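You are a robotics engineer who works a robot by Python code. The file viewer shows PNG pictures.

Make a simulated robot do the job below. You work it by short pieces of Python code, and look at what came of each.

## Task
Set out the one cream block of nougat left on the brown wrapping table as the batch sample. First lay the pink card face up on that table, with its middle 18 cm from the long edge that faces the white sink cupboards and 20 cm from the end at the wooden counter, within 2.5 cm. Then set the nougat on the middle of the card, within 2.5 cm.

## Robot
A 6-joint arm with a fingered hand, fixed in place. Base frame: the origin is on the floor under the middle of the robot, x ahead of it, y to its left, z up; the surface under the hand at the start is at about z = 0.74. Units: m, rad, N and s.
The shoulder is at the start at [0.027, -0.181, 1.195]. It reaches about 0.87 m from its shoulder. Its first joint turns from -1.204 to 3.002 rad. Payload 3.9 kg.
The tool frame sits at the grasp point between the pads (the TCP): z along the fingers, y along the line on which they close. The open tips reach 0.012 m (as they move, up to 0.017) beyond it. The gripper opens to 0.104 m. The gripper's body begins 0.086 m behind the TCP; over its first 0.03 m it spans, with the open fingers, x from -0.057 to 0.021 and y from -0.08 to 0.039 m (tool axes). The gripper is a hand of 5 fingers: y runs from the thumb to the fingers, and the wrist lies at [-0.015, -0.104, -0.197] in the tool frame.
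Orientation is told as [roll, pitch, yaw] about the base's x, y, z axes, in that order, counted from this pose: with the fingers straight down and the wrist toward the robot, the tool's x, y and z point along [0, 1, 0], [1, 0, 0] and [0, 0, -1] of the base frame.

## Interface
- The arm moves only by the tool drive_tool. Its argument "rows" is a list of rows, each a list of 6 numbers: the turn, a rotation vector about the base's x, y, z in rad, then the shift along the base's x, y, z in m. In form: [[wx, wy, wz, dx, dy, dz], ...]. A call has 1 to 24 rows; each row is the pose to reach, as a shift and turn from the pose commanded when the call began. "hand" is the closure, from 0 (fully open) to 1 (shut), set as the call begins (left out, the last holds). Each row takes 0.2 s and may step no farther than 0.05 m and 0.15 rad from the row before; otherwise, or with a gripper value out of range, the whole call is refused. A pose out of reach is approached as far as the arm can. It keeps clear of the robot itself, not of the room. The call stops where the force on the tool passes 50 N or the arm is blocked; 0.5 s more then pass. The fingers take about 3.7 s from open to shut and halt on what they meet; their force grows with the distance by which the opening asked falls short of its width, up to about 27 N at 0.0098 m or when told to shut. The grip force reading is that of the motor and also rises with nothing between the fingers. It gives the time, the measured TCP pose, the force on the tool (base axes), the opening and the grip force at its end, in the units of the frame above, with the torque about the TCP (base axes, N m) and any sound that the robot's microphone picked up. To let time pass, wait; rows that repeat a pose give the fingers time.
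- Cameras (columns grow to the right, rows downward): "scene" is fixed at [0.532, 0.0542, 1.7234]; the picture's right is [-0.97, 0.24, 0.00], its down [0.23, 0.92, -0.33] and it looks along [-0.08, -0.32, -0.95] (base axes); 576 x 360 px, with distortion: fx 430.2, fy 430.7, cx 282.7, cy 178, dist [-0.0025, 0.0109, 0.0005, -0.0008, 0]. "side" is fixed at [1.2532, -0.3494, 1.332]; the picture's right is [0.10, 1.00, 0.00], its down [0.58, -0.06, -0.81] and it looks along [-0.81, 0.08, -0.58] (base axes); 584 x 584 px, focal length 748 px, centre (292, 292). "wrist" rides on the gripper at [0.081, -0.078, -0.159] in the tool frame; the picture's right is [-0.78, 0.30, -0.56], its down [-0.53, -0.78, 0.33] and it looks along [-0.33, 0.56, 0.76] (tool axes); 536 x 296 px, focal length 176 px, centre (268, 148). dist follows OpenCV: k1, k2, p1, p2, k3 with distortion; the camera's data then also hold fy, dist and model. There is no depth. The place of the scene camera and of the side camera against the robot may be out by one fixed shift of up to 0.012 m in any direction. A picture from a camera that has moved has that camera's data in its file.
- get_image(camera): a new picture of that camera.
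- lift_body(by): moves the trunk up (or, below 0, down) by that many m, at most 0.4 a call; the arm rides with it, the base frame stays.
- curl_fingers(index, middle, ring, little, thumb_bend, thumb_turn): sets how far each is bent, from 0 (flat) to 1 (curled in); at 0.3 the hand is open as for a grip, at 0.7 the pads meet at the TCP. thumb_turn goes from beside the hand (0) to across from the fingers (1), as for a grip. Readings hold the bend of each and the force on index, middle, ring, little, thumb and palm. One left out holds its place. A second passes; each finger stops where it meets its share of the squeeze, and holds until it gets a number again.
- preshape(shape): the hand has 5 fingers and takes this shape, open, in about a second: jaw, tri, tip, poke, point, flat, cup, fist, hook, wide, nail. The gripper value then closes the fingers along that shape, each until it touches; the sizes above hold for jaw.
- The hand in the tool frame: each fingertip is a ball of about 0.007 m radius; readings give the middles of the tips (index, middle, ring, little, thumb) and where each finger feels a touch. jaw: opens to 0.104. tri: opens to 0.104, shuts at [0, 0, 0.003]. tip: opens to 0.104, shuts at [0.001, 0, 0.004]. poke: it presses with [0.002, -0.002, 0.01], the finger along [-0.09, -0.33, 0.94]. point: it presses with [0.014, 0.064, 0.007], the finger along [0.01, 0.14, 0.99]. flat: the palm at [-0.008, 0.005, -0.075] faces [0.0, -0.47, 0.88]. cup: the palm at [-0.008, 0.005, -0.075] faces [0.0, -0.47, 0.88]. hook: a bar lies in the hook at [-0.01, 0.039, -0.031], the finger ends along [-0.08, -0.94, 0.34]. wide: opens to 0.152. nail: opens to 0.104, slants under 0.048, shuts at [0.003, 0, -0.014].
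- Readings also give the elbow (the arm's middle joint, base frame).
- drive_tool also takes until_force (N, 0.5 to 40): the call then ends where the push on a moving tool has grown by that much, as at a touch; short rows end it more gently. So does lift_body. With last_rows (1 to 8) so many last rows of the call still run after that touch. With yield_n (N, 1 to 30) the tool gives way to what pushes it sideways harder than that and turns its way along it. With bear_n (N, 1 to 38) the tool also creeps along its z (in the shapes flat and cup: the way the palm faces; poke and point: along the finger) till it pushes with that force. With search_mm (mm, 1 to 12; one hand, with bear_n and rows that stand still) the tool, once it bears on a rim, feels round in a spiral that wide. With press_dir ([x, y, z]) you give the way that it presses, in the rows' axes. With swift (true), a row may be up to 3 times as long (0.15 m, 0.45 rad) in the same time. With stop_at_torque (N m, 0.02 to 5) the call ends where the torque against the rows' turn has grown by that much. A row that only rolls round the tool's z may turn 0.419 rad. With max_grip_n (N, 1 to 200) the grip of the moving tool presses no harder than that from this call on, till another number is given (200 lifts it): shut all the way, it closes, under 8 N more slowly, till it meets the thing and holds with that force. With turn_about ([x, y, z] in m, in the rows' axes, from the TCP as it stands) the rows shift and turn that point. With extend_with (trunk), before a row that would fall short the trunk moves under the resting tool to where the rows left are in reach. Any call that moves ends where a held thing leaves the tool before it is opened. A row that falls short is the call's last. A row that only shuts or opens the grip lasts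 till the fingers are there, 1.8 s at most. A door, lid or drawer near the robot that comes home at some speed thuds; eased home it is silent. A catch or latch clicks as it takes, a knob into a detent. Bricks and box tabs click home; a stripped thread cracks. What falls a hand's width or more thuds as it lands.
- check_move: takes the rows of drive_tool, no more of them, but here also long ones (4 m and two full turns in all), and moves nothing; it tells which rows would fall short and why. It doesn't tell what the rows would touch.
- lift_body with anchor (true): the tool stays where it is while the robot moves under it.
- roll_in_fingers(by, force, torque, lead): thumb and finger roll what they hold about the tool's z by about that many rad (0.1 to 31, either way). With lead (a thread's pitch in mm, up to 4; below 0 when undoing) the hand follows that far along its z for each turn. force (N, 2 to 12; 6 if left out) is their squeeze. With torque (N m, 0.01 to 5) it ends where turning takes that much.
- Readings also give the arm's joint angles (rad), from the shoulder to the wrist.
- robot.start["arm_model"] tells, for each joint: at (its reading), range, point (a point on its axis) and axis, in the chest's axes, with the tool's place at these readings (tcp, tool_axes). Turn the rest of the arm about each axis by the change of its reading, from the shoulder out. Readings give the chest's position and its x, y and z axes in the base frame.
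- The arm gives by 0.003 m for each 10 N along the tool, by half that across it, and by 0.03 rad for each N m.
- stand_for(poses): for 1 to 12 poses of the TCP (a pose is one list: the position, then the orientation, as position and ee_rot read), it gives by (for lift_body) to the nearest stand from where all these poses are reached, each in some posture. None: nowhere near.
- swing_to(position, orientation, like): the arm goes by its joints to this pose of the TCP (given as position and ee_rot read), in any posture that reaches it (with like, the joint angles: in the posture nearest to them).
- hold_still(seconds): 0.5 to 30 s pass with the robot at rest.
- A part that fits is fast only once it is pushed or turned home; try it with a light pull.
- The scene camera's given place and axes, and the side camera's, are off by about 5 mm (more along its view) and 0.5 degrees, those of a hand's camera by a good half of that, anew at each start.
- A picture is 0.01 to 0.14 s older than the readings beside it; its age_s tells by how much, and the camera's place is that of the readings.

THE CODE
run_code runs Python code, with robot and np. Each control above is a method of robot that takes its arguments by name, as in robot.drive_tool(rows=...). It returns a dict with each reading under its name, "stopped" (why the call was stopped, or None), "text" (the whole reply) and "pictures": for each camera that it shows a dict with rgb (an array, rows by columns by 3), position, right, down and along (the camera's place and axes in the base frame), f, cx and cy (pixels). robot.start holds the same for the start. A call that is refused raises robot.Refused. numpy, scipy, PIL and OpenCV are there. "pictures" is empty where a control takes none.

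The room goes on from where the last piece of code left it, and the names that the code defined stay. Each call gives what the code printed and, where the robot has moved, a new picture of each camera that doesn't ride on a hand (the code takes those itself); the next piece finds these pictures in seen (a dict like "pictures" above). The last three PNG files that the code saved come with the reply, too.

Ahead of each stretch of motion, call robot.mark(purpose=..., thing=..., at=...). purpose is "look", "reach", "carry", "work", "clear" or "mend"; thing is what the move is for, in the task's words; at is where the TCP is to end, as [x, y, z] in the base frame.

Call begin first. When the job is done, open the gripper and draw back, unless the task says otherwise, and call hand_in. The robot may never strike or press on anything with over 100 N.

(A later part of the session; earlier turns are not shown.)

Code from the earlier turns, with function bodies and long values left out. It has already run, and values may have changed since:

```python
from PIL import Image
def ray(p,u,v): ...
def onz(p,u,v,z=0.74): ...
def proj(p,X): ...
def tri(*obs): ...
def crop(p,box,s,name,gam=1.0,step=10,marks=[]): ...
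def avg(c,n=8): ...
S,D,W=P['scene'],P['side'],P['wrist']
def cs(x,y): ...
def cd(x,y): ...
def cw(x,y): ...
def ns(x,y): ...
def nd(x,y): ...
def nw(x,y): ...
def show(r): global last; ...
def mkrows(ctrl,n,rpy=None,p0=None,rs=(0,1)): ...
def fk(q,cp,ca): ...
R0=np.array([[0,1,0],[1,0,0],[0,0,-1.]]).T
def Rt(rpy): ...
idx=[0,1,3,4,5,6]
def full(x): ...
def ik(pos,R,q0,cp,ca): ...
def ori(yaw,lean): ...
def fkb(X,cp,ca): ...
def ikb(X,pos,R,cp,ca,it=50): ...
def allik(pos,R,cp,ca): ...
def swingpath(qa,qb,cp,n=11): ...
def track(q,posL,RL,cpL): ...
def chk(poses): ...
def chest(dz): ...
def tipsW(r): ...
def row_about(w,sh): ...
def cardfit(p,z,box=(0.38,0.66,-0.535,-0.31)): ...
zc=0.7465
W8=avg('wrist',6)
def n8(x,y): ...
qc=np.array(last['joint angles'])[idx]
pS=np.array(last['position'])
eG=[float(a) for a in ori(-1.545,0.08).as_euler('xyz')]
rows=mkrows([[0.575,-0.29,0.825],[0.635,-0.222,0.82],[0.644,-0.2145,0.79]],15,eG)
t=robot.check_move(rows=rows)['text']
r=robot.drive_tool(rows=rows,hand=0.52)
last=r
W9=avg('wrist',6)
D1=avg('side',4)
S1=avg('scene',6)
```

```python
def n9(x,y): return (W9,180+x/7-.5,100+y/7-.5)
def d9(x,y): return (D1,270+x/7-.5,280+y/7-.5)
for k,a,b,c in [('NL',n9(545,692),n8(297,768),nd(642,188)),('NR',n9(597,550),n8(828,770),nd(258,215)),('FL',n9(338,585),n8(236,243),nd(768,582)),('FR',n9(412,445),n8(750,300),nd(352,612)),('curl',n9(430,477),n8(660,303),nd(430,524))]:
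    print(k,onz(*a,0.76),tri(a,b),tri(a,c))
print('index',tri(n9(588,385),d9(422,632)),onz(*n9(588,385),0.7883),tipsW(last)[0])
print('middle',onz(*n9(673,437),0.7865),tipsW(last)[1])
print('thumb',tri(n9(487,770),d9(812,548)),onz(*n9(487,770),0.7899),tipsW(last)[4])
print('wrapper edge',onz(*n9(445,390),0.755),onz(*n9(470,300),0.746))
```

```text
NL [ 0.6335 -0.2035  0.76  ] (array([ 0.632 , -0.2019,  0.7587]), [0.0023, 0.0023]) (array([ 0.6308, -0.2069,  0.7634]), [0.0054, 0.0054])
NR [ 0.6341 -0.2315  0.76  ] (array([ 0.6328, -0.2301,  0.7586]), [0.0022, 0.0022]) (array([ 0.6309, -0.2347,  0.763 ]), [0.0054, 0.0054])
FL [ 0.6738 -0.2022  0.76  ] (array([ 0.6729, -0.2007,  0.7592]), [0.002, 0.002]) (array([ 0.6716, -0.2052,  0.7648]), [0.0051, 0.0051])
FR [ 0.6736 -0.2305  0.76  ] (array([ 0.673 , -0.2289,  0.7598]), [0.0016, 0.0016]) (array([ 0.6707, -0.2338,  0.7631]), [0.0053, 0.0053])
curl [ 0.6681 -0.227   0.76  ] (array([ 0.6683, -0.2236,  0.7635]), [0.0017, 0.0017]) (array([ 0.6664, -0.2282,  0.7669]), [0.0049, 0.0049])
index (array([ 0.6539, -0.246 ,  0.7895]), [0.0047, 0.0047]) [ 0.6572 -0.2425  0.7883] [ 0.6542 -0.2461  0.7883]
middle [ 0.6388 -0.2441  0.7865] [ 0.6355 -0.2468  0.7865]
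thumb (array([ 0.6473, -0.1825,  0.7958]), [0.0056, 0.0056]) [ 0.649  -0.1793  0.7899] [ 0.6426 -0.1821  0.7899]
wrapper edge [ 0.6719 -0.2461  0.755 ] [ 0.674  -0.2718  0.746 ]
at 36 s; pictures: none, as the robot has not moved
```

```python
g=[0.6445,-0.218,0.7562]
rows=mkrows([[0.6445,-0.218,0.775],g],8)
t=robot.check_move(rows=rows)['text'];assert t.startswith('every'),t
robot.mark(purpose='reach',thing='cream block of nougat',at=g)
r=robot.drive_tool(rows=rows,hand=0.6,until_force=3);show(r)
if r['stopped'] is None:
    r=robot.drive_tool(rows=[[0]*6],hand=1,max_grip_n=5);last=r;print(r['text'])
print(tipsW(r))
Wa=avg('wrist',4);D1=avg('side',4)
crop(Wa,(180,100,340,260),7,'a.png',1,10)
crop(D1,(270,280,430,440),7,'b.png',1,10)
```

```text
stopped None
t 38.4
position [0.6457, -0.2158, 0.7549]
ee_rot [0.078, 0.002, -1.539]
ft_force [-0.1, -1.1, 0.6]
ft_torque [0.0, -0.03, -0.04]
width 0.0402
gripper_force 0.0
finger forces [0.0, 0.0, 0.0, 0.0, 0.0, 0.1]
fingertips [[0.0092, 0.0278, 0.0036], [-0.0094, 0.027, 0.0038], [-0.0257, -0.0067, -0.055], [-0.0365, -0.0072, -0.0606], [0.0006, -0.0291, 0.0032]]
elbow [0.3057, -0.1164, 0.9799]
joint angles [0.979, -0.194, 0.0, 0.559, -0.775, -1.496, 1.796]
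t: 40.0
position: [0.6456, -0.2155, 0.7549]
ee_rot: [0.076, 0.002, -1.539]
ft_force: [-0.1, -0.4, 0.2]
mean force: [0.16, -0.16, 0.36]
ft_torque: [0.04, 0.01, -0.02]
width: 0.0237
gripper_force: 5.1
shape: tri
bend: [0.61, 0.62, 0.99, 1.0, 0.6, 1.0]
finger forces: [2.2, 3.0, 0.1, 0.0, 5.3, 0.0]
fingertips: [[0.0086, 0.0194, 0.0039], [-0.0096, 0.0173, 0.0049], [-0.024, -0.007, -0.061], [-0.0359, -0.008, -0.0664], [0.0004, -0.0212, 0.0027]]
touch: [[0.0093, 0.0138, 0.0041], [-0.0084, 0.0121, 0.0048], -, -, [-0.0001, -0.0165, 0.0024]]
joint angles: [0.979, -0.194, 0.0, 0.56, -0.775, -1.496, 1.796]
elbow: [0.3057, -0.1164, 0.9799]
joints allow a turn about the tool's z of: [0.175, -2.967]
trunk travel left (down, up): [-0.27, 0.188]
chest position: [-0.0022, -0.0012, 1.1642]
chest axes: [[0.9954, 0.0002, -0.0958], [0.0, 1.0, 0.0015], [0.0958, -0.0015, 0.9954]]
[[ 0.6551 -0.2346  0.7516]
 [ 0.637  -0.2331  0.7493]
 [ 0.6168 -0.2095  0.8139]
 [ 0.6045 -0.2089  0.8184]
 [ 0.6455 -0.1943  0.7523]]
at 40 s; pictures: scene, side, a.png, b.png
```

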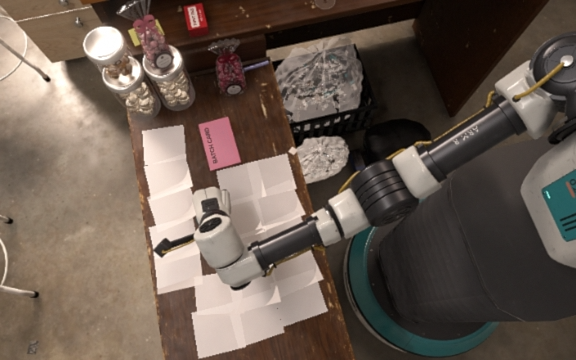

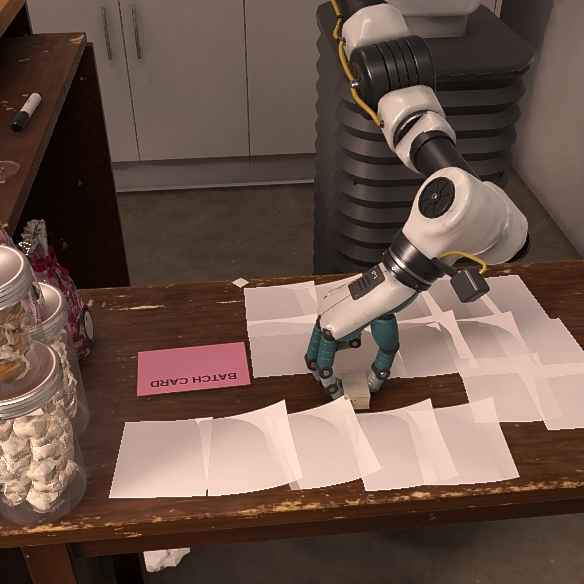

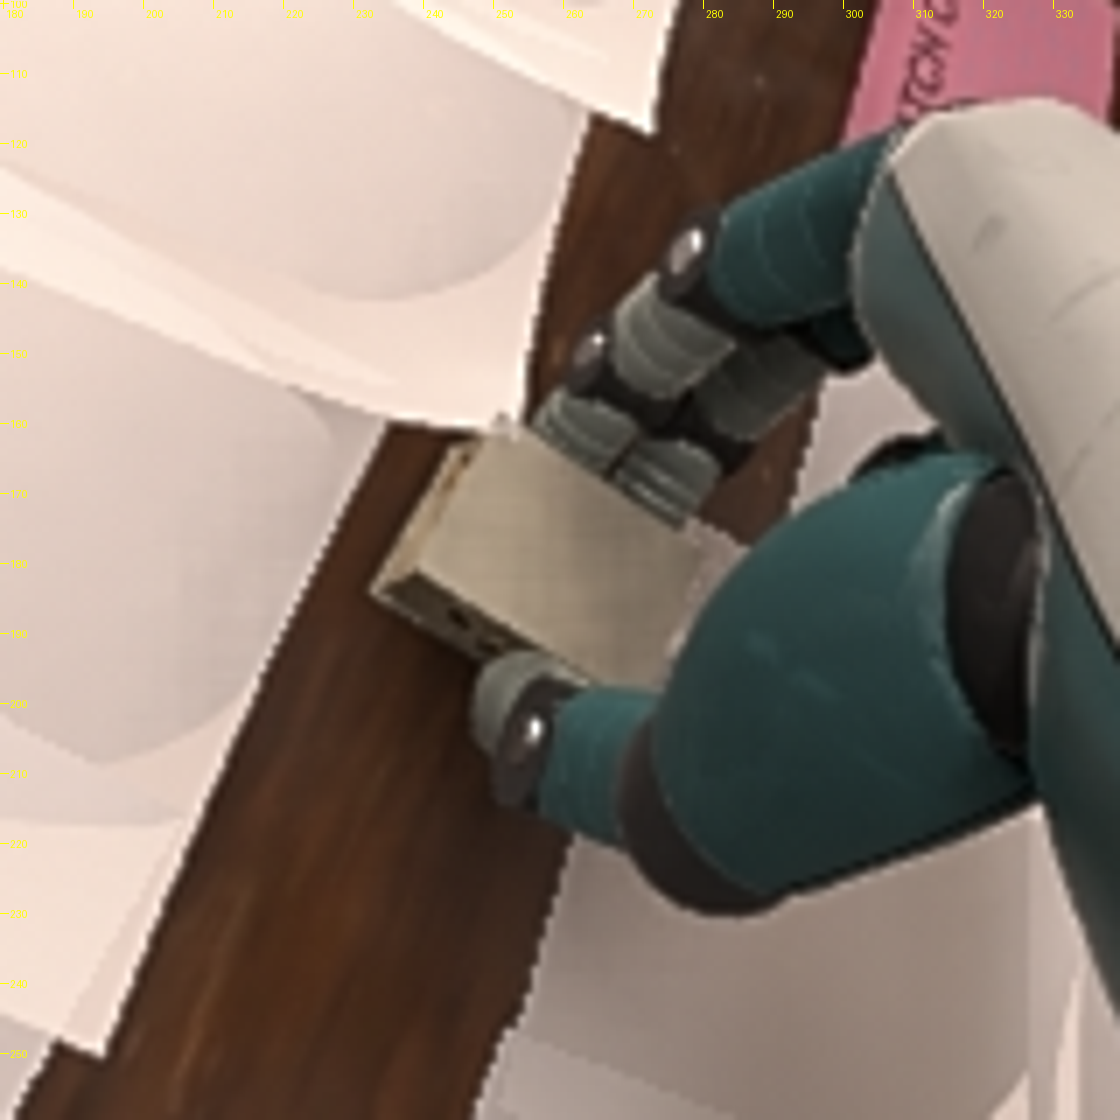

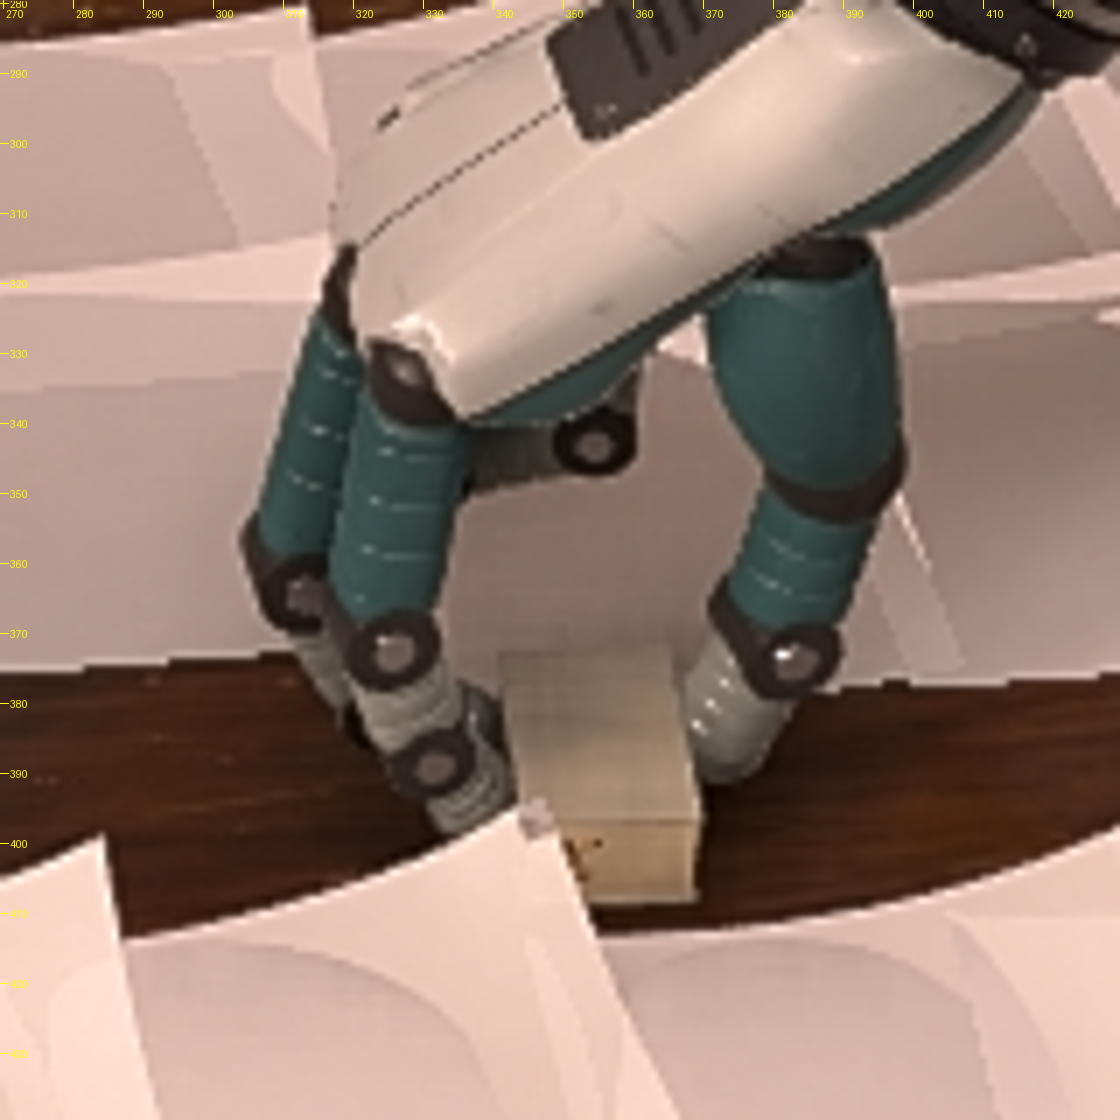

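```python
pS=np.array(last['position'])
first=[[0,0,0,-0.001,0,0.002],[0,0,0,-0.004,0,0.004],[0,0,0,-0.008,0,0.008],[0,0,0,-0.013,0,0.015]]
C=np.array([pS+[-0.013,0,0.015],pS+[-0.04,-0.005,0.06],[0.582,-0.397,0.815],[0.582,-0.397,0.767]])
rest=[]
n=14
for i in range(1,n+1):
    t=i/n;s=0.5*(t*t*(3-2*t))+0.5*(1-(1-t)**2);Q=C.copy()
    while len(Q)>1:Q=Q[:-1]*(1-s)+Q[1:]*s
    rest.append([0,0,0]+[float(a) for a in Q[0]-pS])
rows=first+rest
t=robot.check_move(rows=rows)['text'];assert t.startswith('every'),t
robot.mark(purpose='carry',thing='cream block of nougat',at=[0.582,-0.397,0.7555])
r=robot.drive_tool(rows=rows);show(r)
Wb=avg('wrist',4);D1=avg('side',4)
crop(Wb,(160,80,360,280),6,'a.png',1,10)
crop(D1,(110,270,400,450),5,'b.png',1,10)
```

```text
stopped None
t 44.1
position [0.5828, -0.3988, 0.7658]
ee_rot [0.081, -0.004, -1.545]
ft_force [0.0, 0.0, -1.2]
ft_torque [-0.02, -0.01, 0.01]
width 0.0238
gripper_force 4.4
finger forces [2.3, 2.9, 0.1, 0.1, 5.4, 0.1]
fingertips [[0.0086, 0.0194, 0.0039], [-0.0093, 0.0172, 0.005], [-0.0242, -0.0056, -0.0643], [-0.0366, -0.0055, -0.0696], [0.0004, -0.0212, 0.0027]]
elbow [0.2527, -0.2222, 0.9134]
joint angles [0.719, 0.124, 0.0, 1.087, -0.541, -1.569, 1.47]
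at 44 s; pictures: scene, side, a.png, b.png
```

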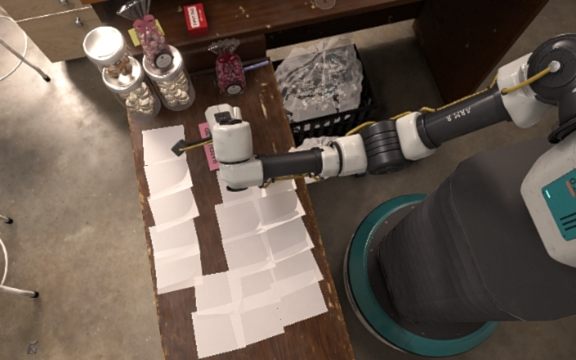

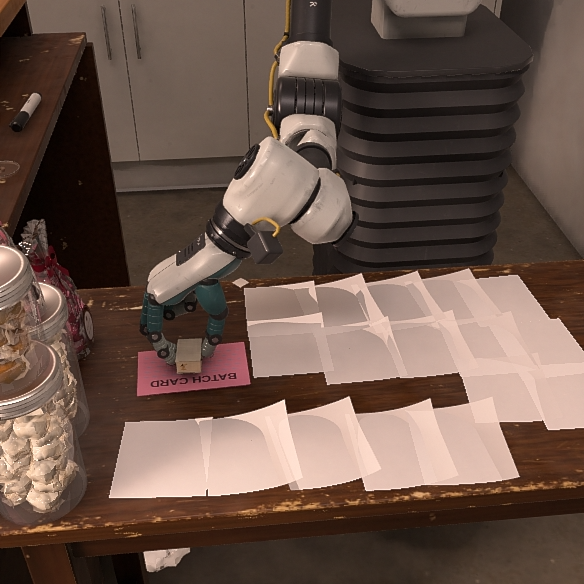

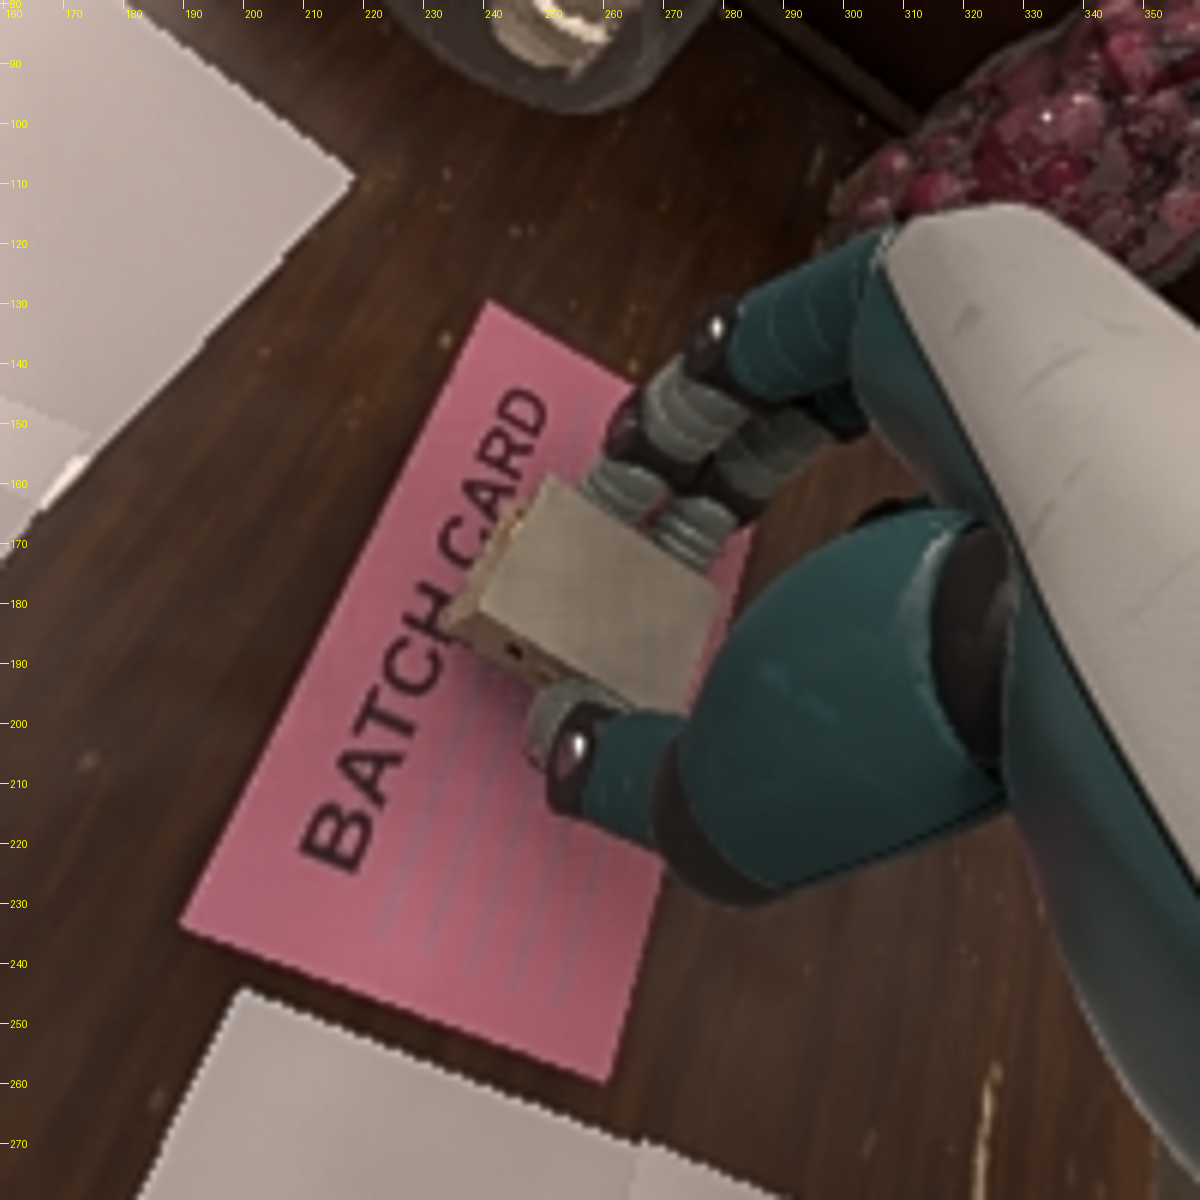

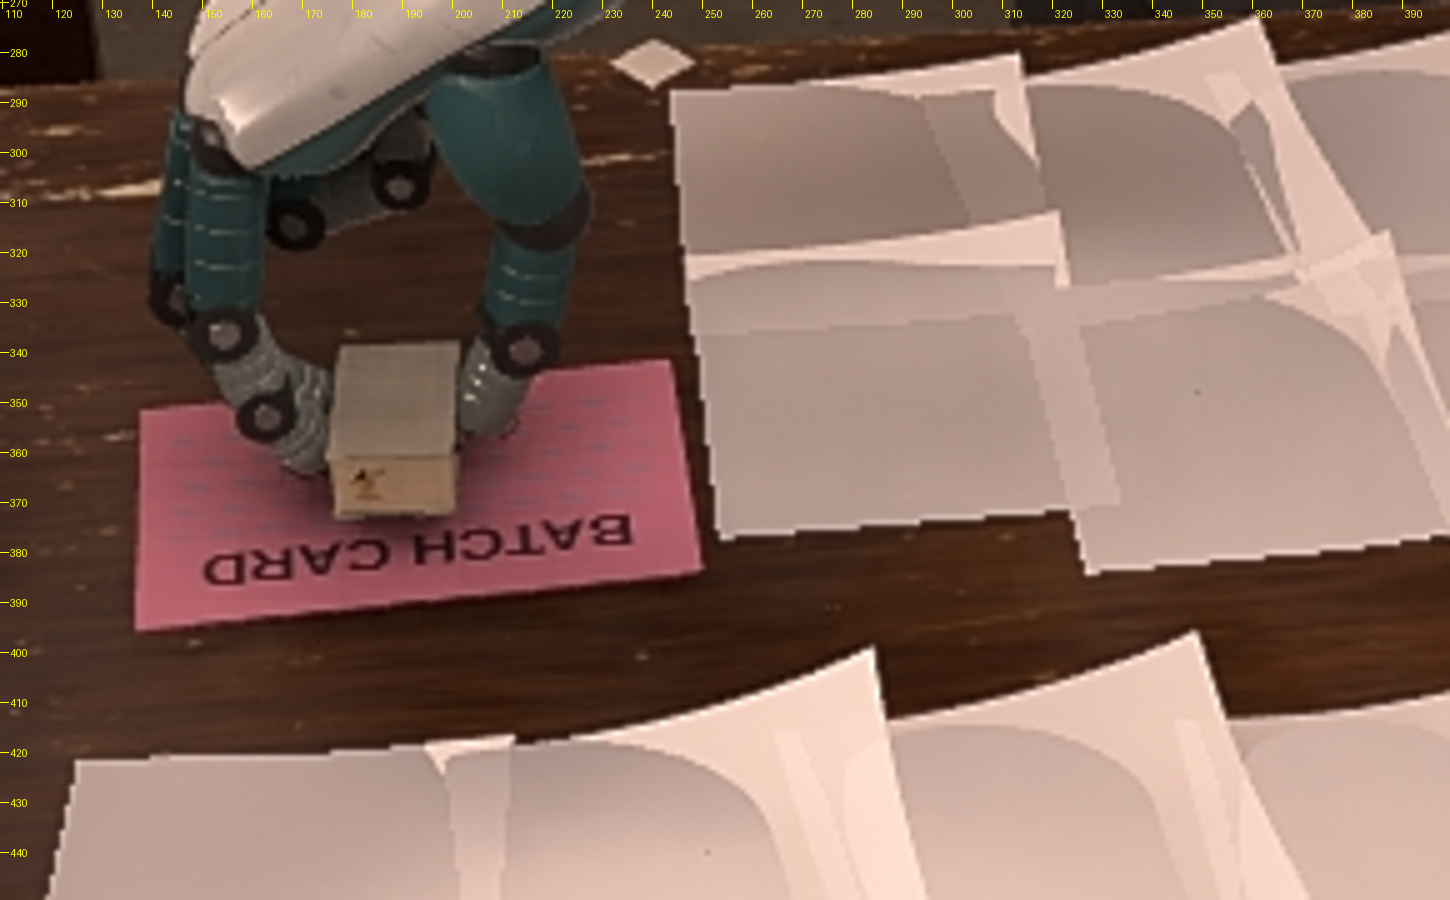

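```python
def wb(x,y): return (Wb,160+x/6-.5,80+y/6-.5)
cc=(onz(*wb(487,296),0.742)+onz(*wb(607,1085),0.742))/2
nc=(onz(*wb(477,607),0.771)+onz(*wb(722,588),0.771))/2
print(cc,nc);d=np.clip((cc-nc)[:2],-0.004,0.004)
pS=np.array(last['position'])
rows=[[0,0,0,float(d[0]*s),float(d[1]*s),-0.006*s] for s in (0.5,1)]+[[0,0,0,float(d[0]),float(d[1]),-0.006-0.001*i] for i in range(1,9)]
robot.mark(purpose='carry',thing='cream block of nougat',at=[float(pS[0]+d[0]),float(pS[1]+d[1]),0.7555])
r=robot.drive_tool(rows=rows,until_force=2);last=r;print(r['text'])
D1=avg('side',4);crop(D1,(120,300,270,410),8,'b.png',0.8,10)
```

```text
[ 0.5885 -0.3926  0.742 ] [ 0.5893 -0.3943  0.771 ]
t: 46.6
position: [0.5822, -0.3977, 0.7556]
ee_rot: [0.081, -0.004, -1.545]
ft_force: [-0.8, -0.4, 0.7]
ft_torque: [0.04, -0.03, 0.0]
width: 0.0238
gripper_force: 5.2
shape: tri
bend: [0.61, 0.62, 1.0, 1.0, 0.59, 1.0]
finger forces: [1.5, 3.4, 0.0, 0.0, 5.4, 0.1]
fingertips: [[0.0094, 0.0185, 0.0045], [-0.0089, 0.0168, 0.0039], [-0.0254, -0.0045, -0.0639], [-0.0366, -0.0055, -0.0696], [-0.0005, -0.0212, 0.0036]]
touch: [[0.01, 0.0135, 0.0035], [-0.008, 0.0113, 0.0041], -, -, [-0.001, -0.0153, 0.0024]]
joint angles: [0.712, 0.119, 0.0, 1.065, -0.545, -1.546, 1.487]
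elbow: [0.25, -0.218, 0.9094]
joints allow a turn about the tool's z of: [0.698, -2.793]
trunk travel left (down, up): [-0.27, 0.188]
chest position: [-0.0032, -0.0033, 1.1638]
chest axes: [[0.9955, 0.0002, -0.0953], [0.0, 1.0, 0.0024], [0.0953, -0.0024, 0.9954]]
stopped in row 10: the force on the tool changed by as much as was asked; the commanded pose now lies on the row's line, as far along as the tool got
at 47 s; pictures: scene, side, b.png
```

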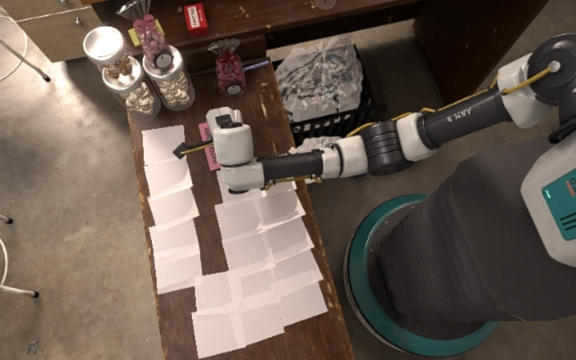

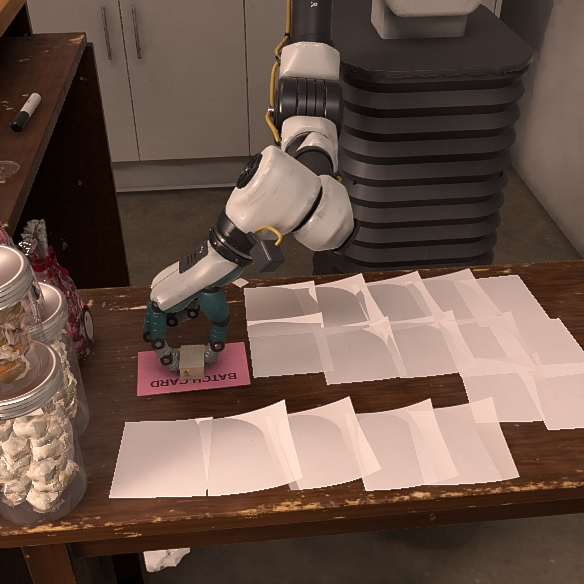

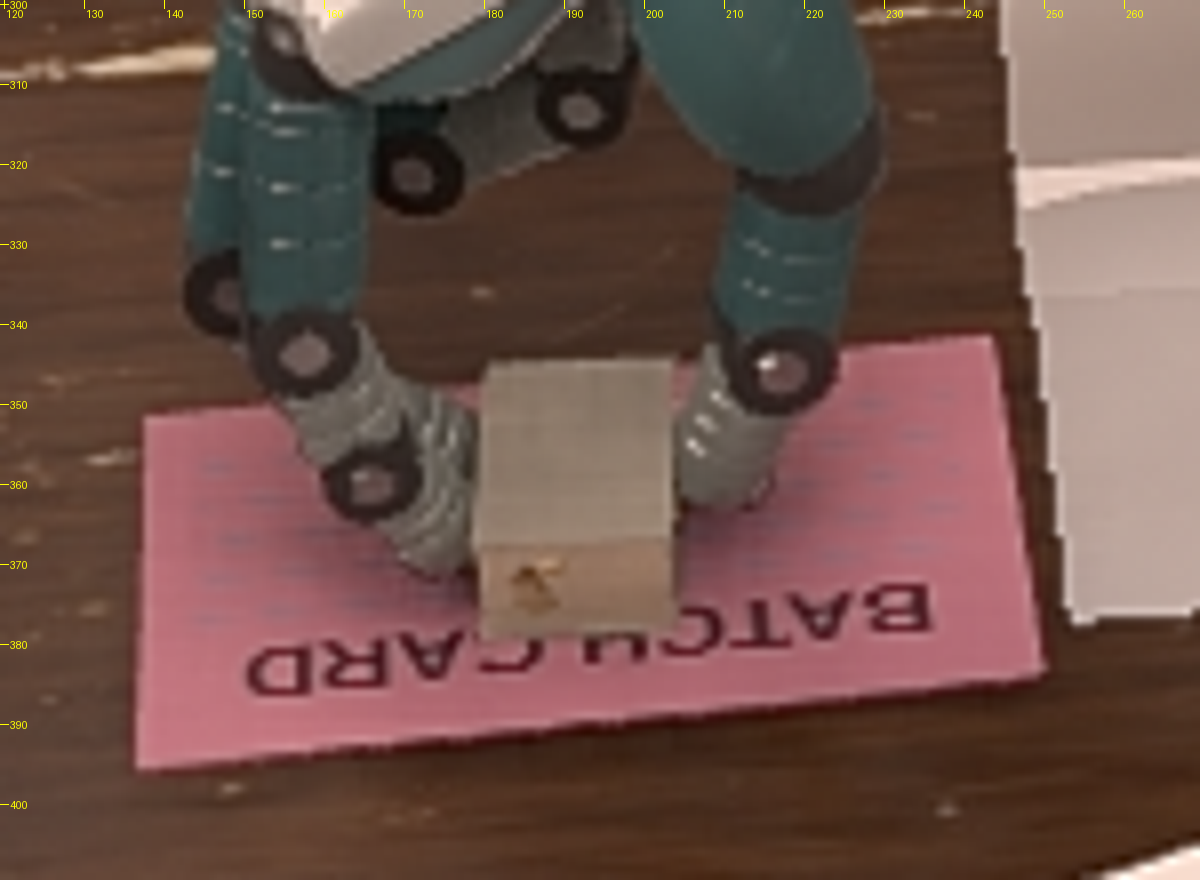

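```python
pS=np.array(last['position']);g=[0.47,-0.365,0.89]
rows=mkrows([pS+[0,0,0.08],pS+[-0.03,0.01,0.125],g],13)
t=robot.check_move(rows=rows)['text'];assert t.startswith('every'),t
robot.mark(purpose='clear',thing='cream block of nougat',at=g)
r=robot.drive_tool(rows=[[0]*6],hand=0.6);print(r['width'],r['finger forces'])
assert r['width']>0.033
r=robot.drive_tool(rows=rows,hand=0);show(r)
D2=avg('side',6);S2=avg('scene',8);Wc=avg('wrist',4)
print('side',cardfit(D2,zc),'scene',cardfit(S2,zc,(0.5,0.66,-0.5,-0.31)))
crop(S2,(110,30,330,180),7,'a.png',0.7)
crop(D2,(120,300,270,410),8,'b.png',0.8,10)
Image.fromarray(np.hstack([D['rgb'][200:],D2['rgb'][200:]]).astype(np.uint8)).resize((1752,576)).save('c.png')
```

```text
Traceback (most recent call last):
  File "code30", line 4, in <module>
    t=robot.check_move(rows=rows)['text'];assert t.startswith('every'),t
                                                 ~~~~~~~~~~~~^^^^^^^^^
AssertionError: would fall short: row 11, 12, 13 (row 11: joint 5 at its end (1 is at the shoulder); short by 0.006 m and 0.0 rad; the last pose is in reach with the trunk moved by 0.05 m; with extend_with the robot looks for a place from which the rows are in reach)
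fingertips at the last pose, as now bent (base frame): [[0.478, -0.383, 0.888], [0.46, -0.382, 0.886], [0.438, -0.36, 0.953], [0.426, -0.36, 0.957], [0.467, -0.343, 0.888]]
at 47 s; pictures: scene, side
```

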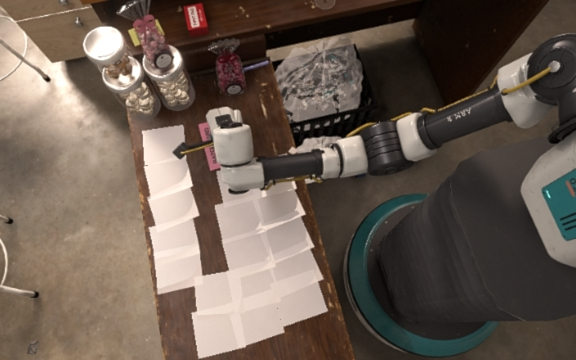

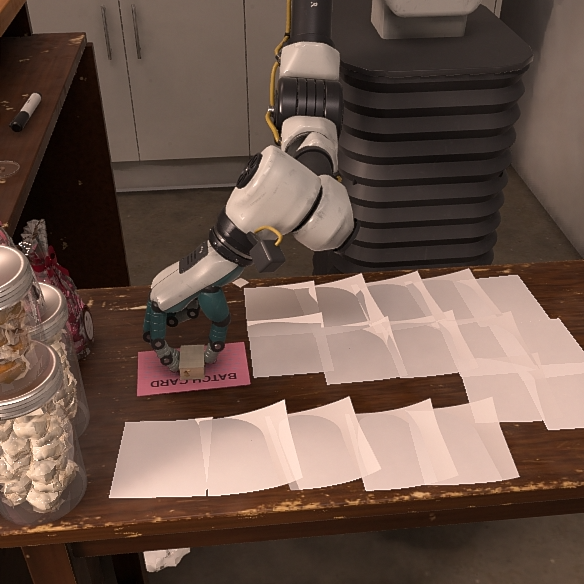

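```python
g=[0.48,-0.365,0.88]
rows=mkrows([pS+[0,0,0.08],pS+[-0.03,0.01,0.12],g],14,list(ori(-1.3,0.35).as_euler('xyz')),rs=(0.25,1))
t=robot.check_move(rows=rows)['text'];assert t.startswith('every'),t
robot.mark(purpose='clear',thing='cream block of nougat',at=g)
r=robot.drive_tool(rows=[[0]*6],hand=0.6);print(r['width'],r['finger forces'])
assert r['width']>0.033
r=robot.drive_tool(rows=rows,hand=0);show(r)
D2=avg('side',6);S2=avg('scene',8);Wc=avg('wrist',4)
print('side',cardfit(D2,zc),'scene',cardfit(S2,zc,(0.5,0.66,-0.5,-0.31)))
crop(S2,(110,30,330,180),7,'a.png',0.7)
crop(D2,(120,300,270,410),8,'b.png',0.8,10)
Image.fromarray(np.hstack([D['rgb'][200:],D2['rgb'][200:]]).astype(np.uint8)).resize((1752,576)).save('c.png')
```

```text
0.0417 [0.0, 0.0, 0.0, 0.1, 0.0, 0.0]
stopped None
t 51.3
position [0.4765, -0.3665, 0.8805]
ee_rot [0.335, -0.094, -1.314]
ft_force [0.4, 0.3, -0.5]
ft_torque [0.05, -0.02, -0.02]
width 0.1025
gripper_force 0.0
finger forces [0.1, 0.0, 0.0, 0.0, 0.0, 0.0]
fingertips [[0.0093, 0.0578, 0.0029], [-0.0088, 0.0587, 0.0041], [-0.0251, -0.0076, -0.0561], [-0.0365, -0.0076, -0.0625], [-0.0003, -0.0592, 0.0022]]
elbow [0.1415, -0.2311, 0.8536]
joint angles [0.328, 0.157, 0.0, 2.044, -0.48, -1.735, 1.201]
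side (array([ 0.58  , -0.4007]), (79.3, 129.6), 3.1) scene (array([ 0.5822, -0.3996]), (80.1, 131.6), 2.8)
at 51 s; pictures: scene, side, a.png, b.png, c.png
```

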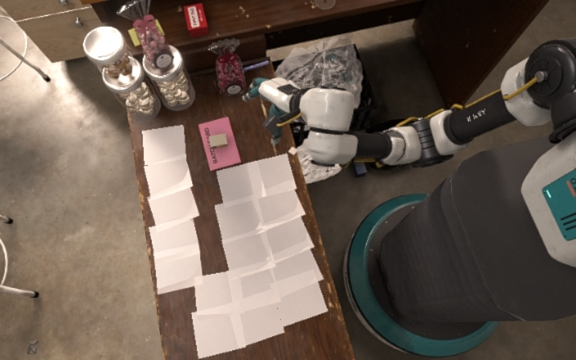

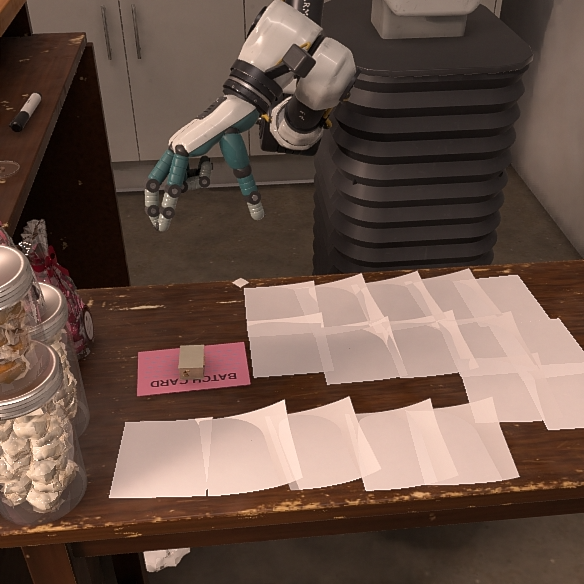

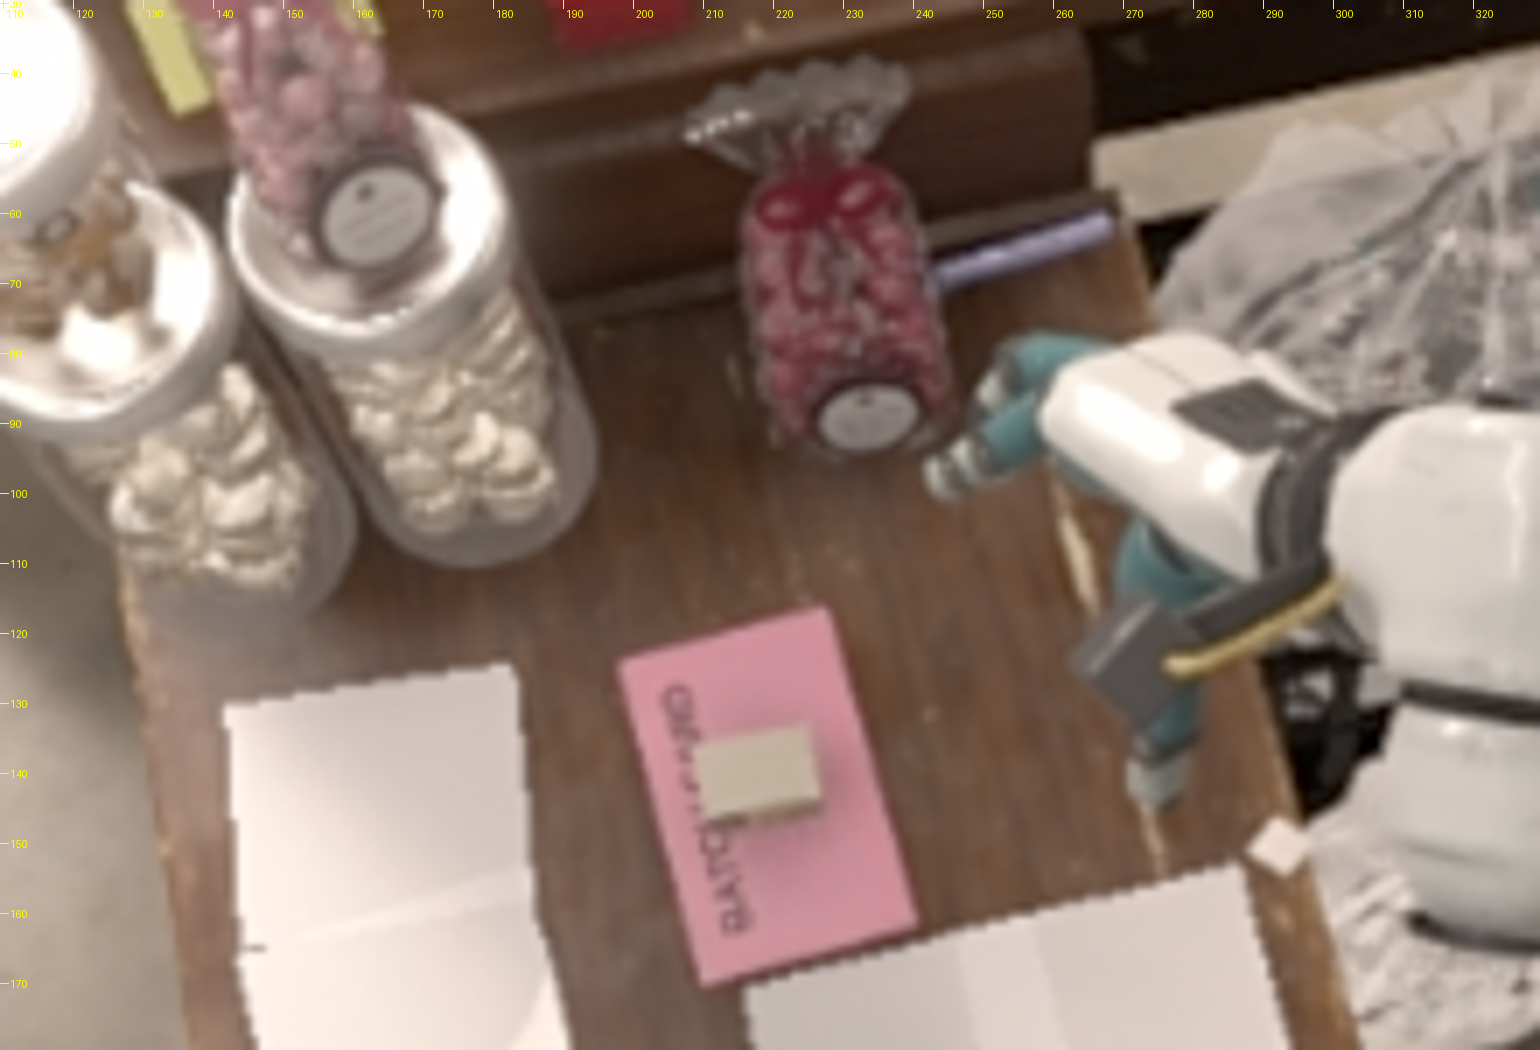

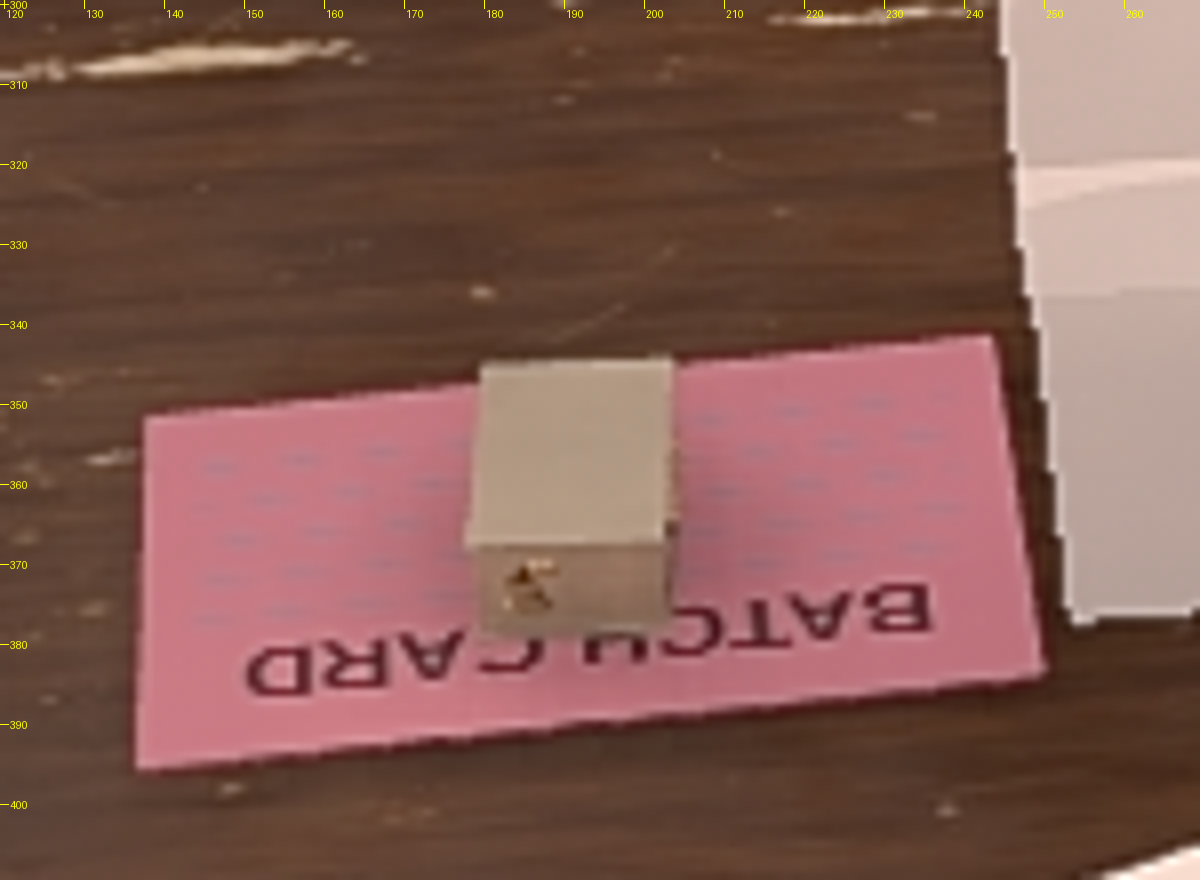

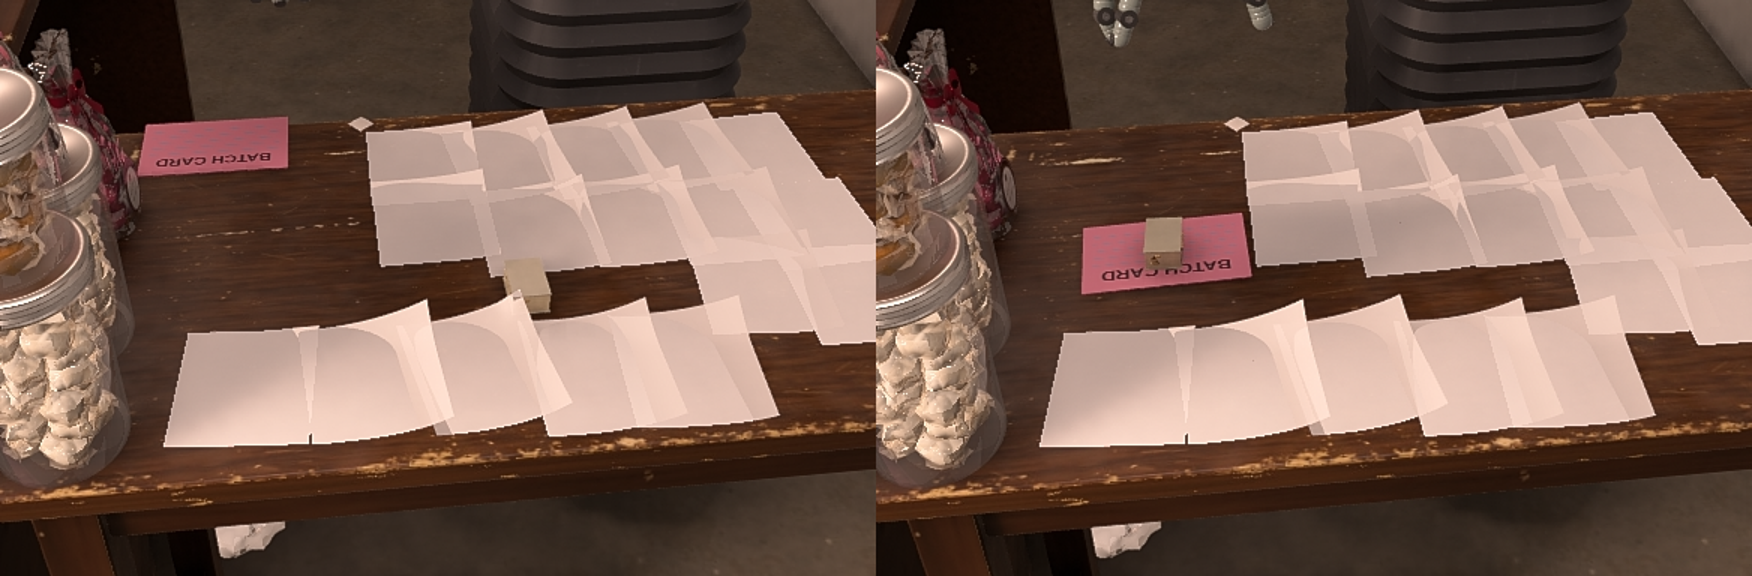

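```python
c=np.mean([onz(*cs(*a),zc) for a in [(617,661),(827,605),(920,923),(702,989)]],0)
n=np.mean([onz(*cs(*a),zc+0.018) for a in [(690,742),(809,723),(823,801),(702,820)]],0)
print('from long edge',c[0]-onz(*cs(1262,680),zc)[0],'from end',c[1]-onz(*cs(650,307),zc)[1],c[1]-onz(*cs(1128,213),zc)[1],'nougat off',(n-c)[:2])
```

```text
from long edge 0.1805495625566187 from end 0.20403932938902725 0.2009944685225975 nougat off [0.001  0.0001]
at 51 s; pictures: none, as the robot has not moved
```

Request:
hand_in()

```text
Handed in.
```

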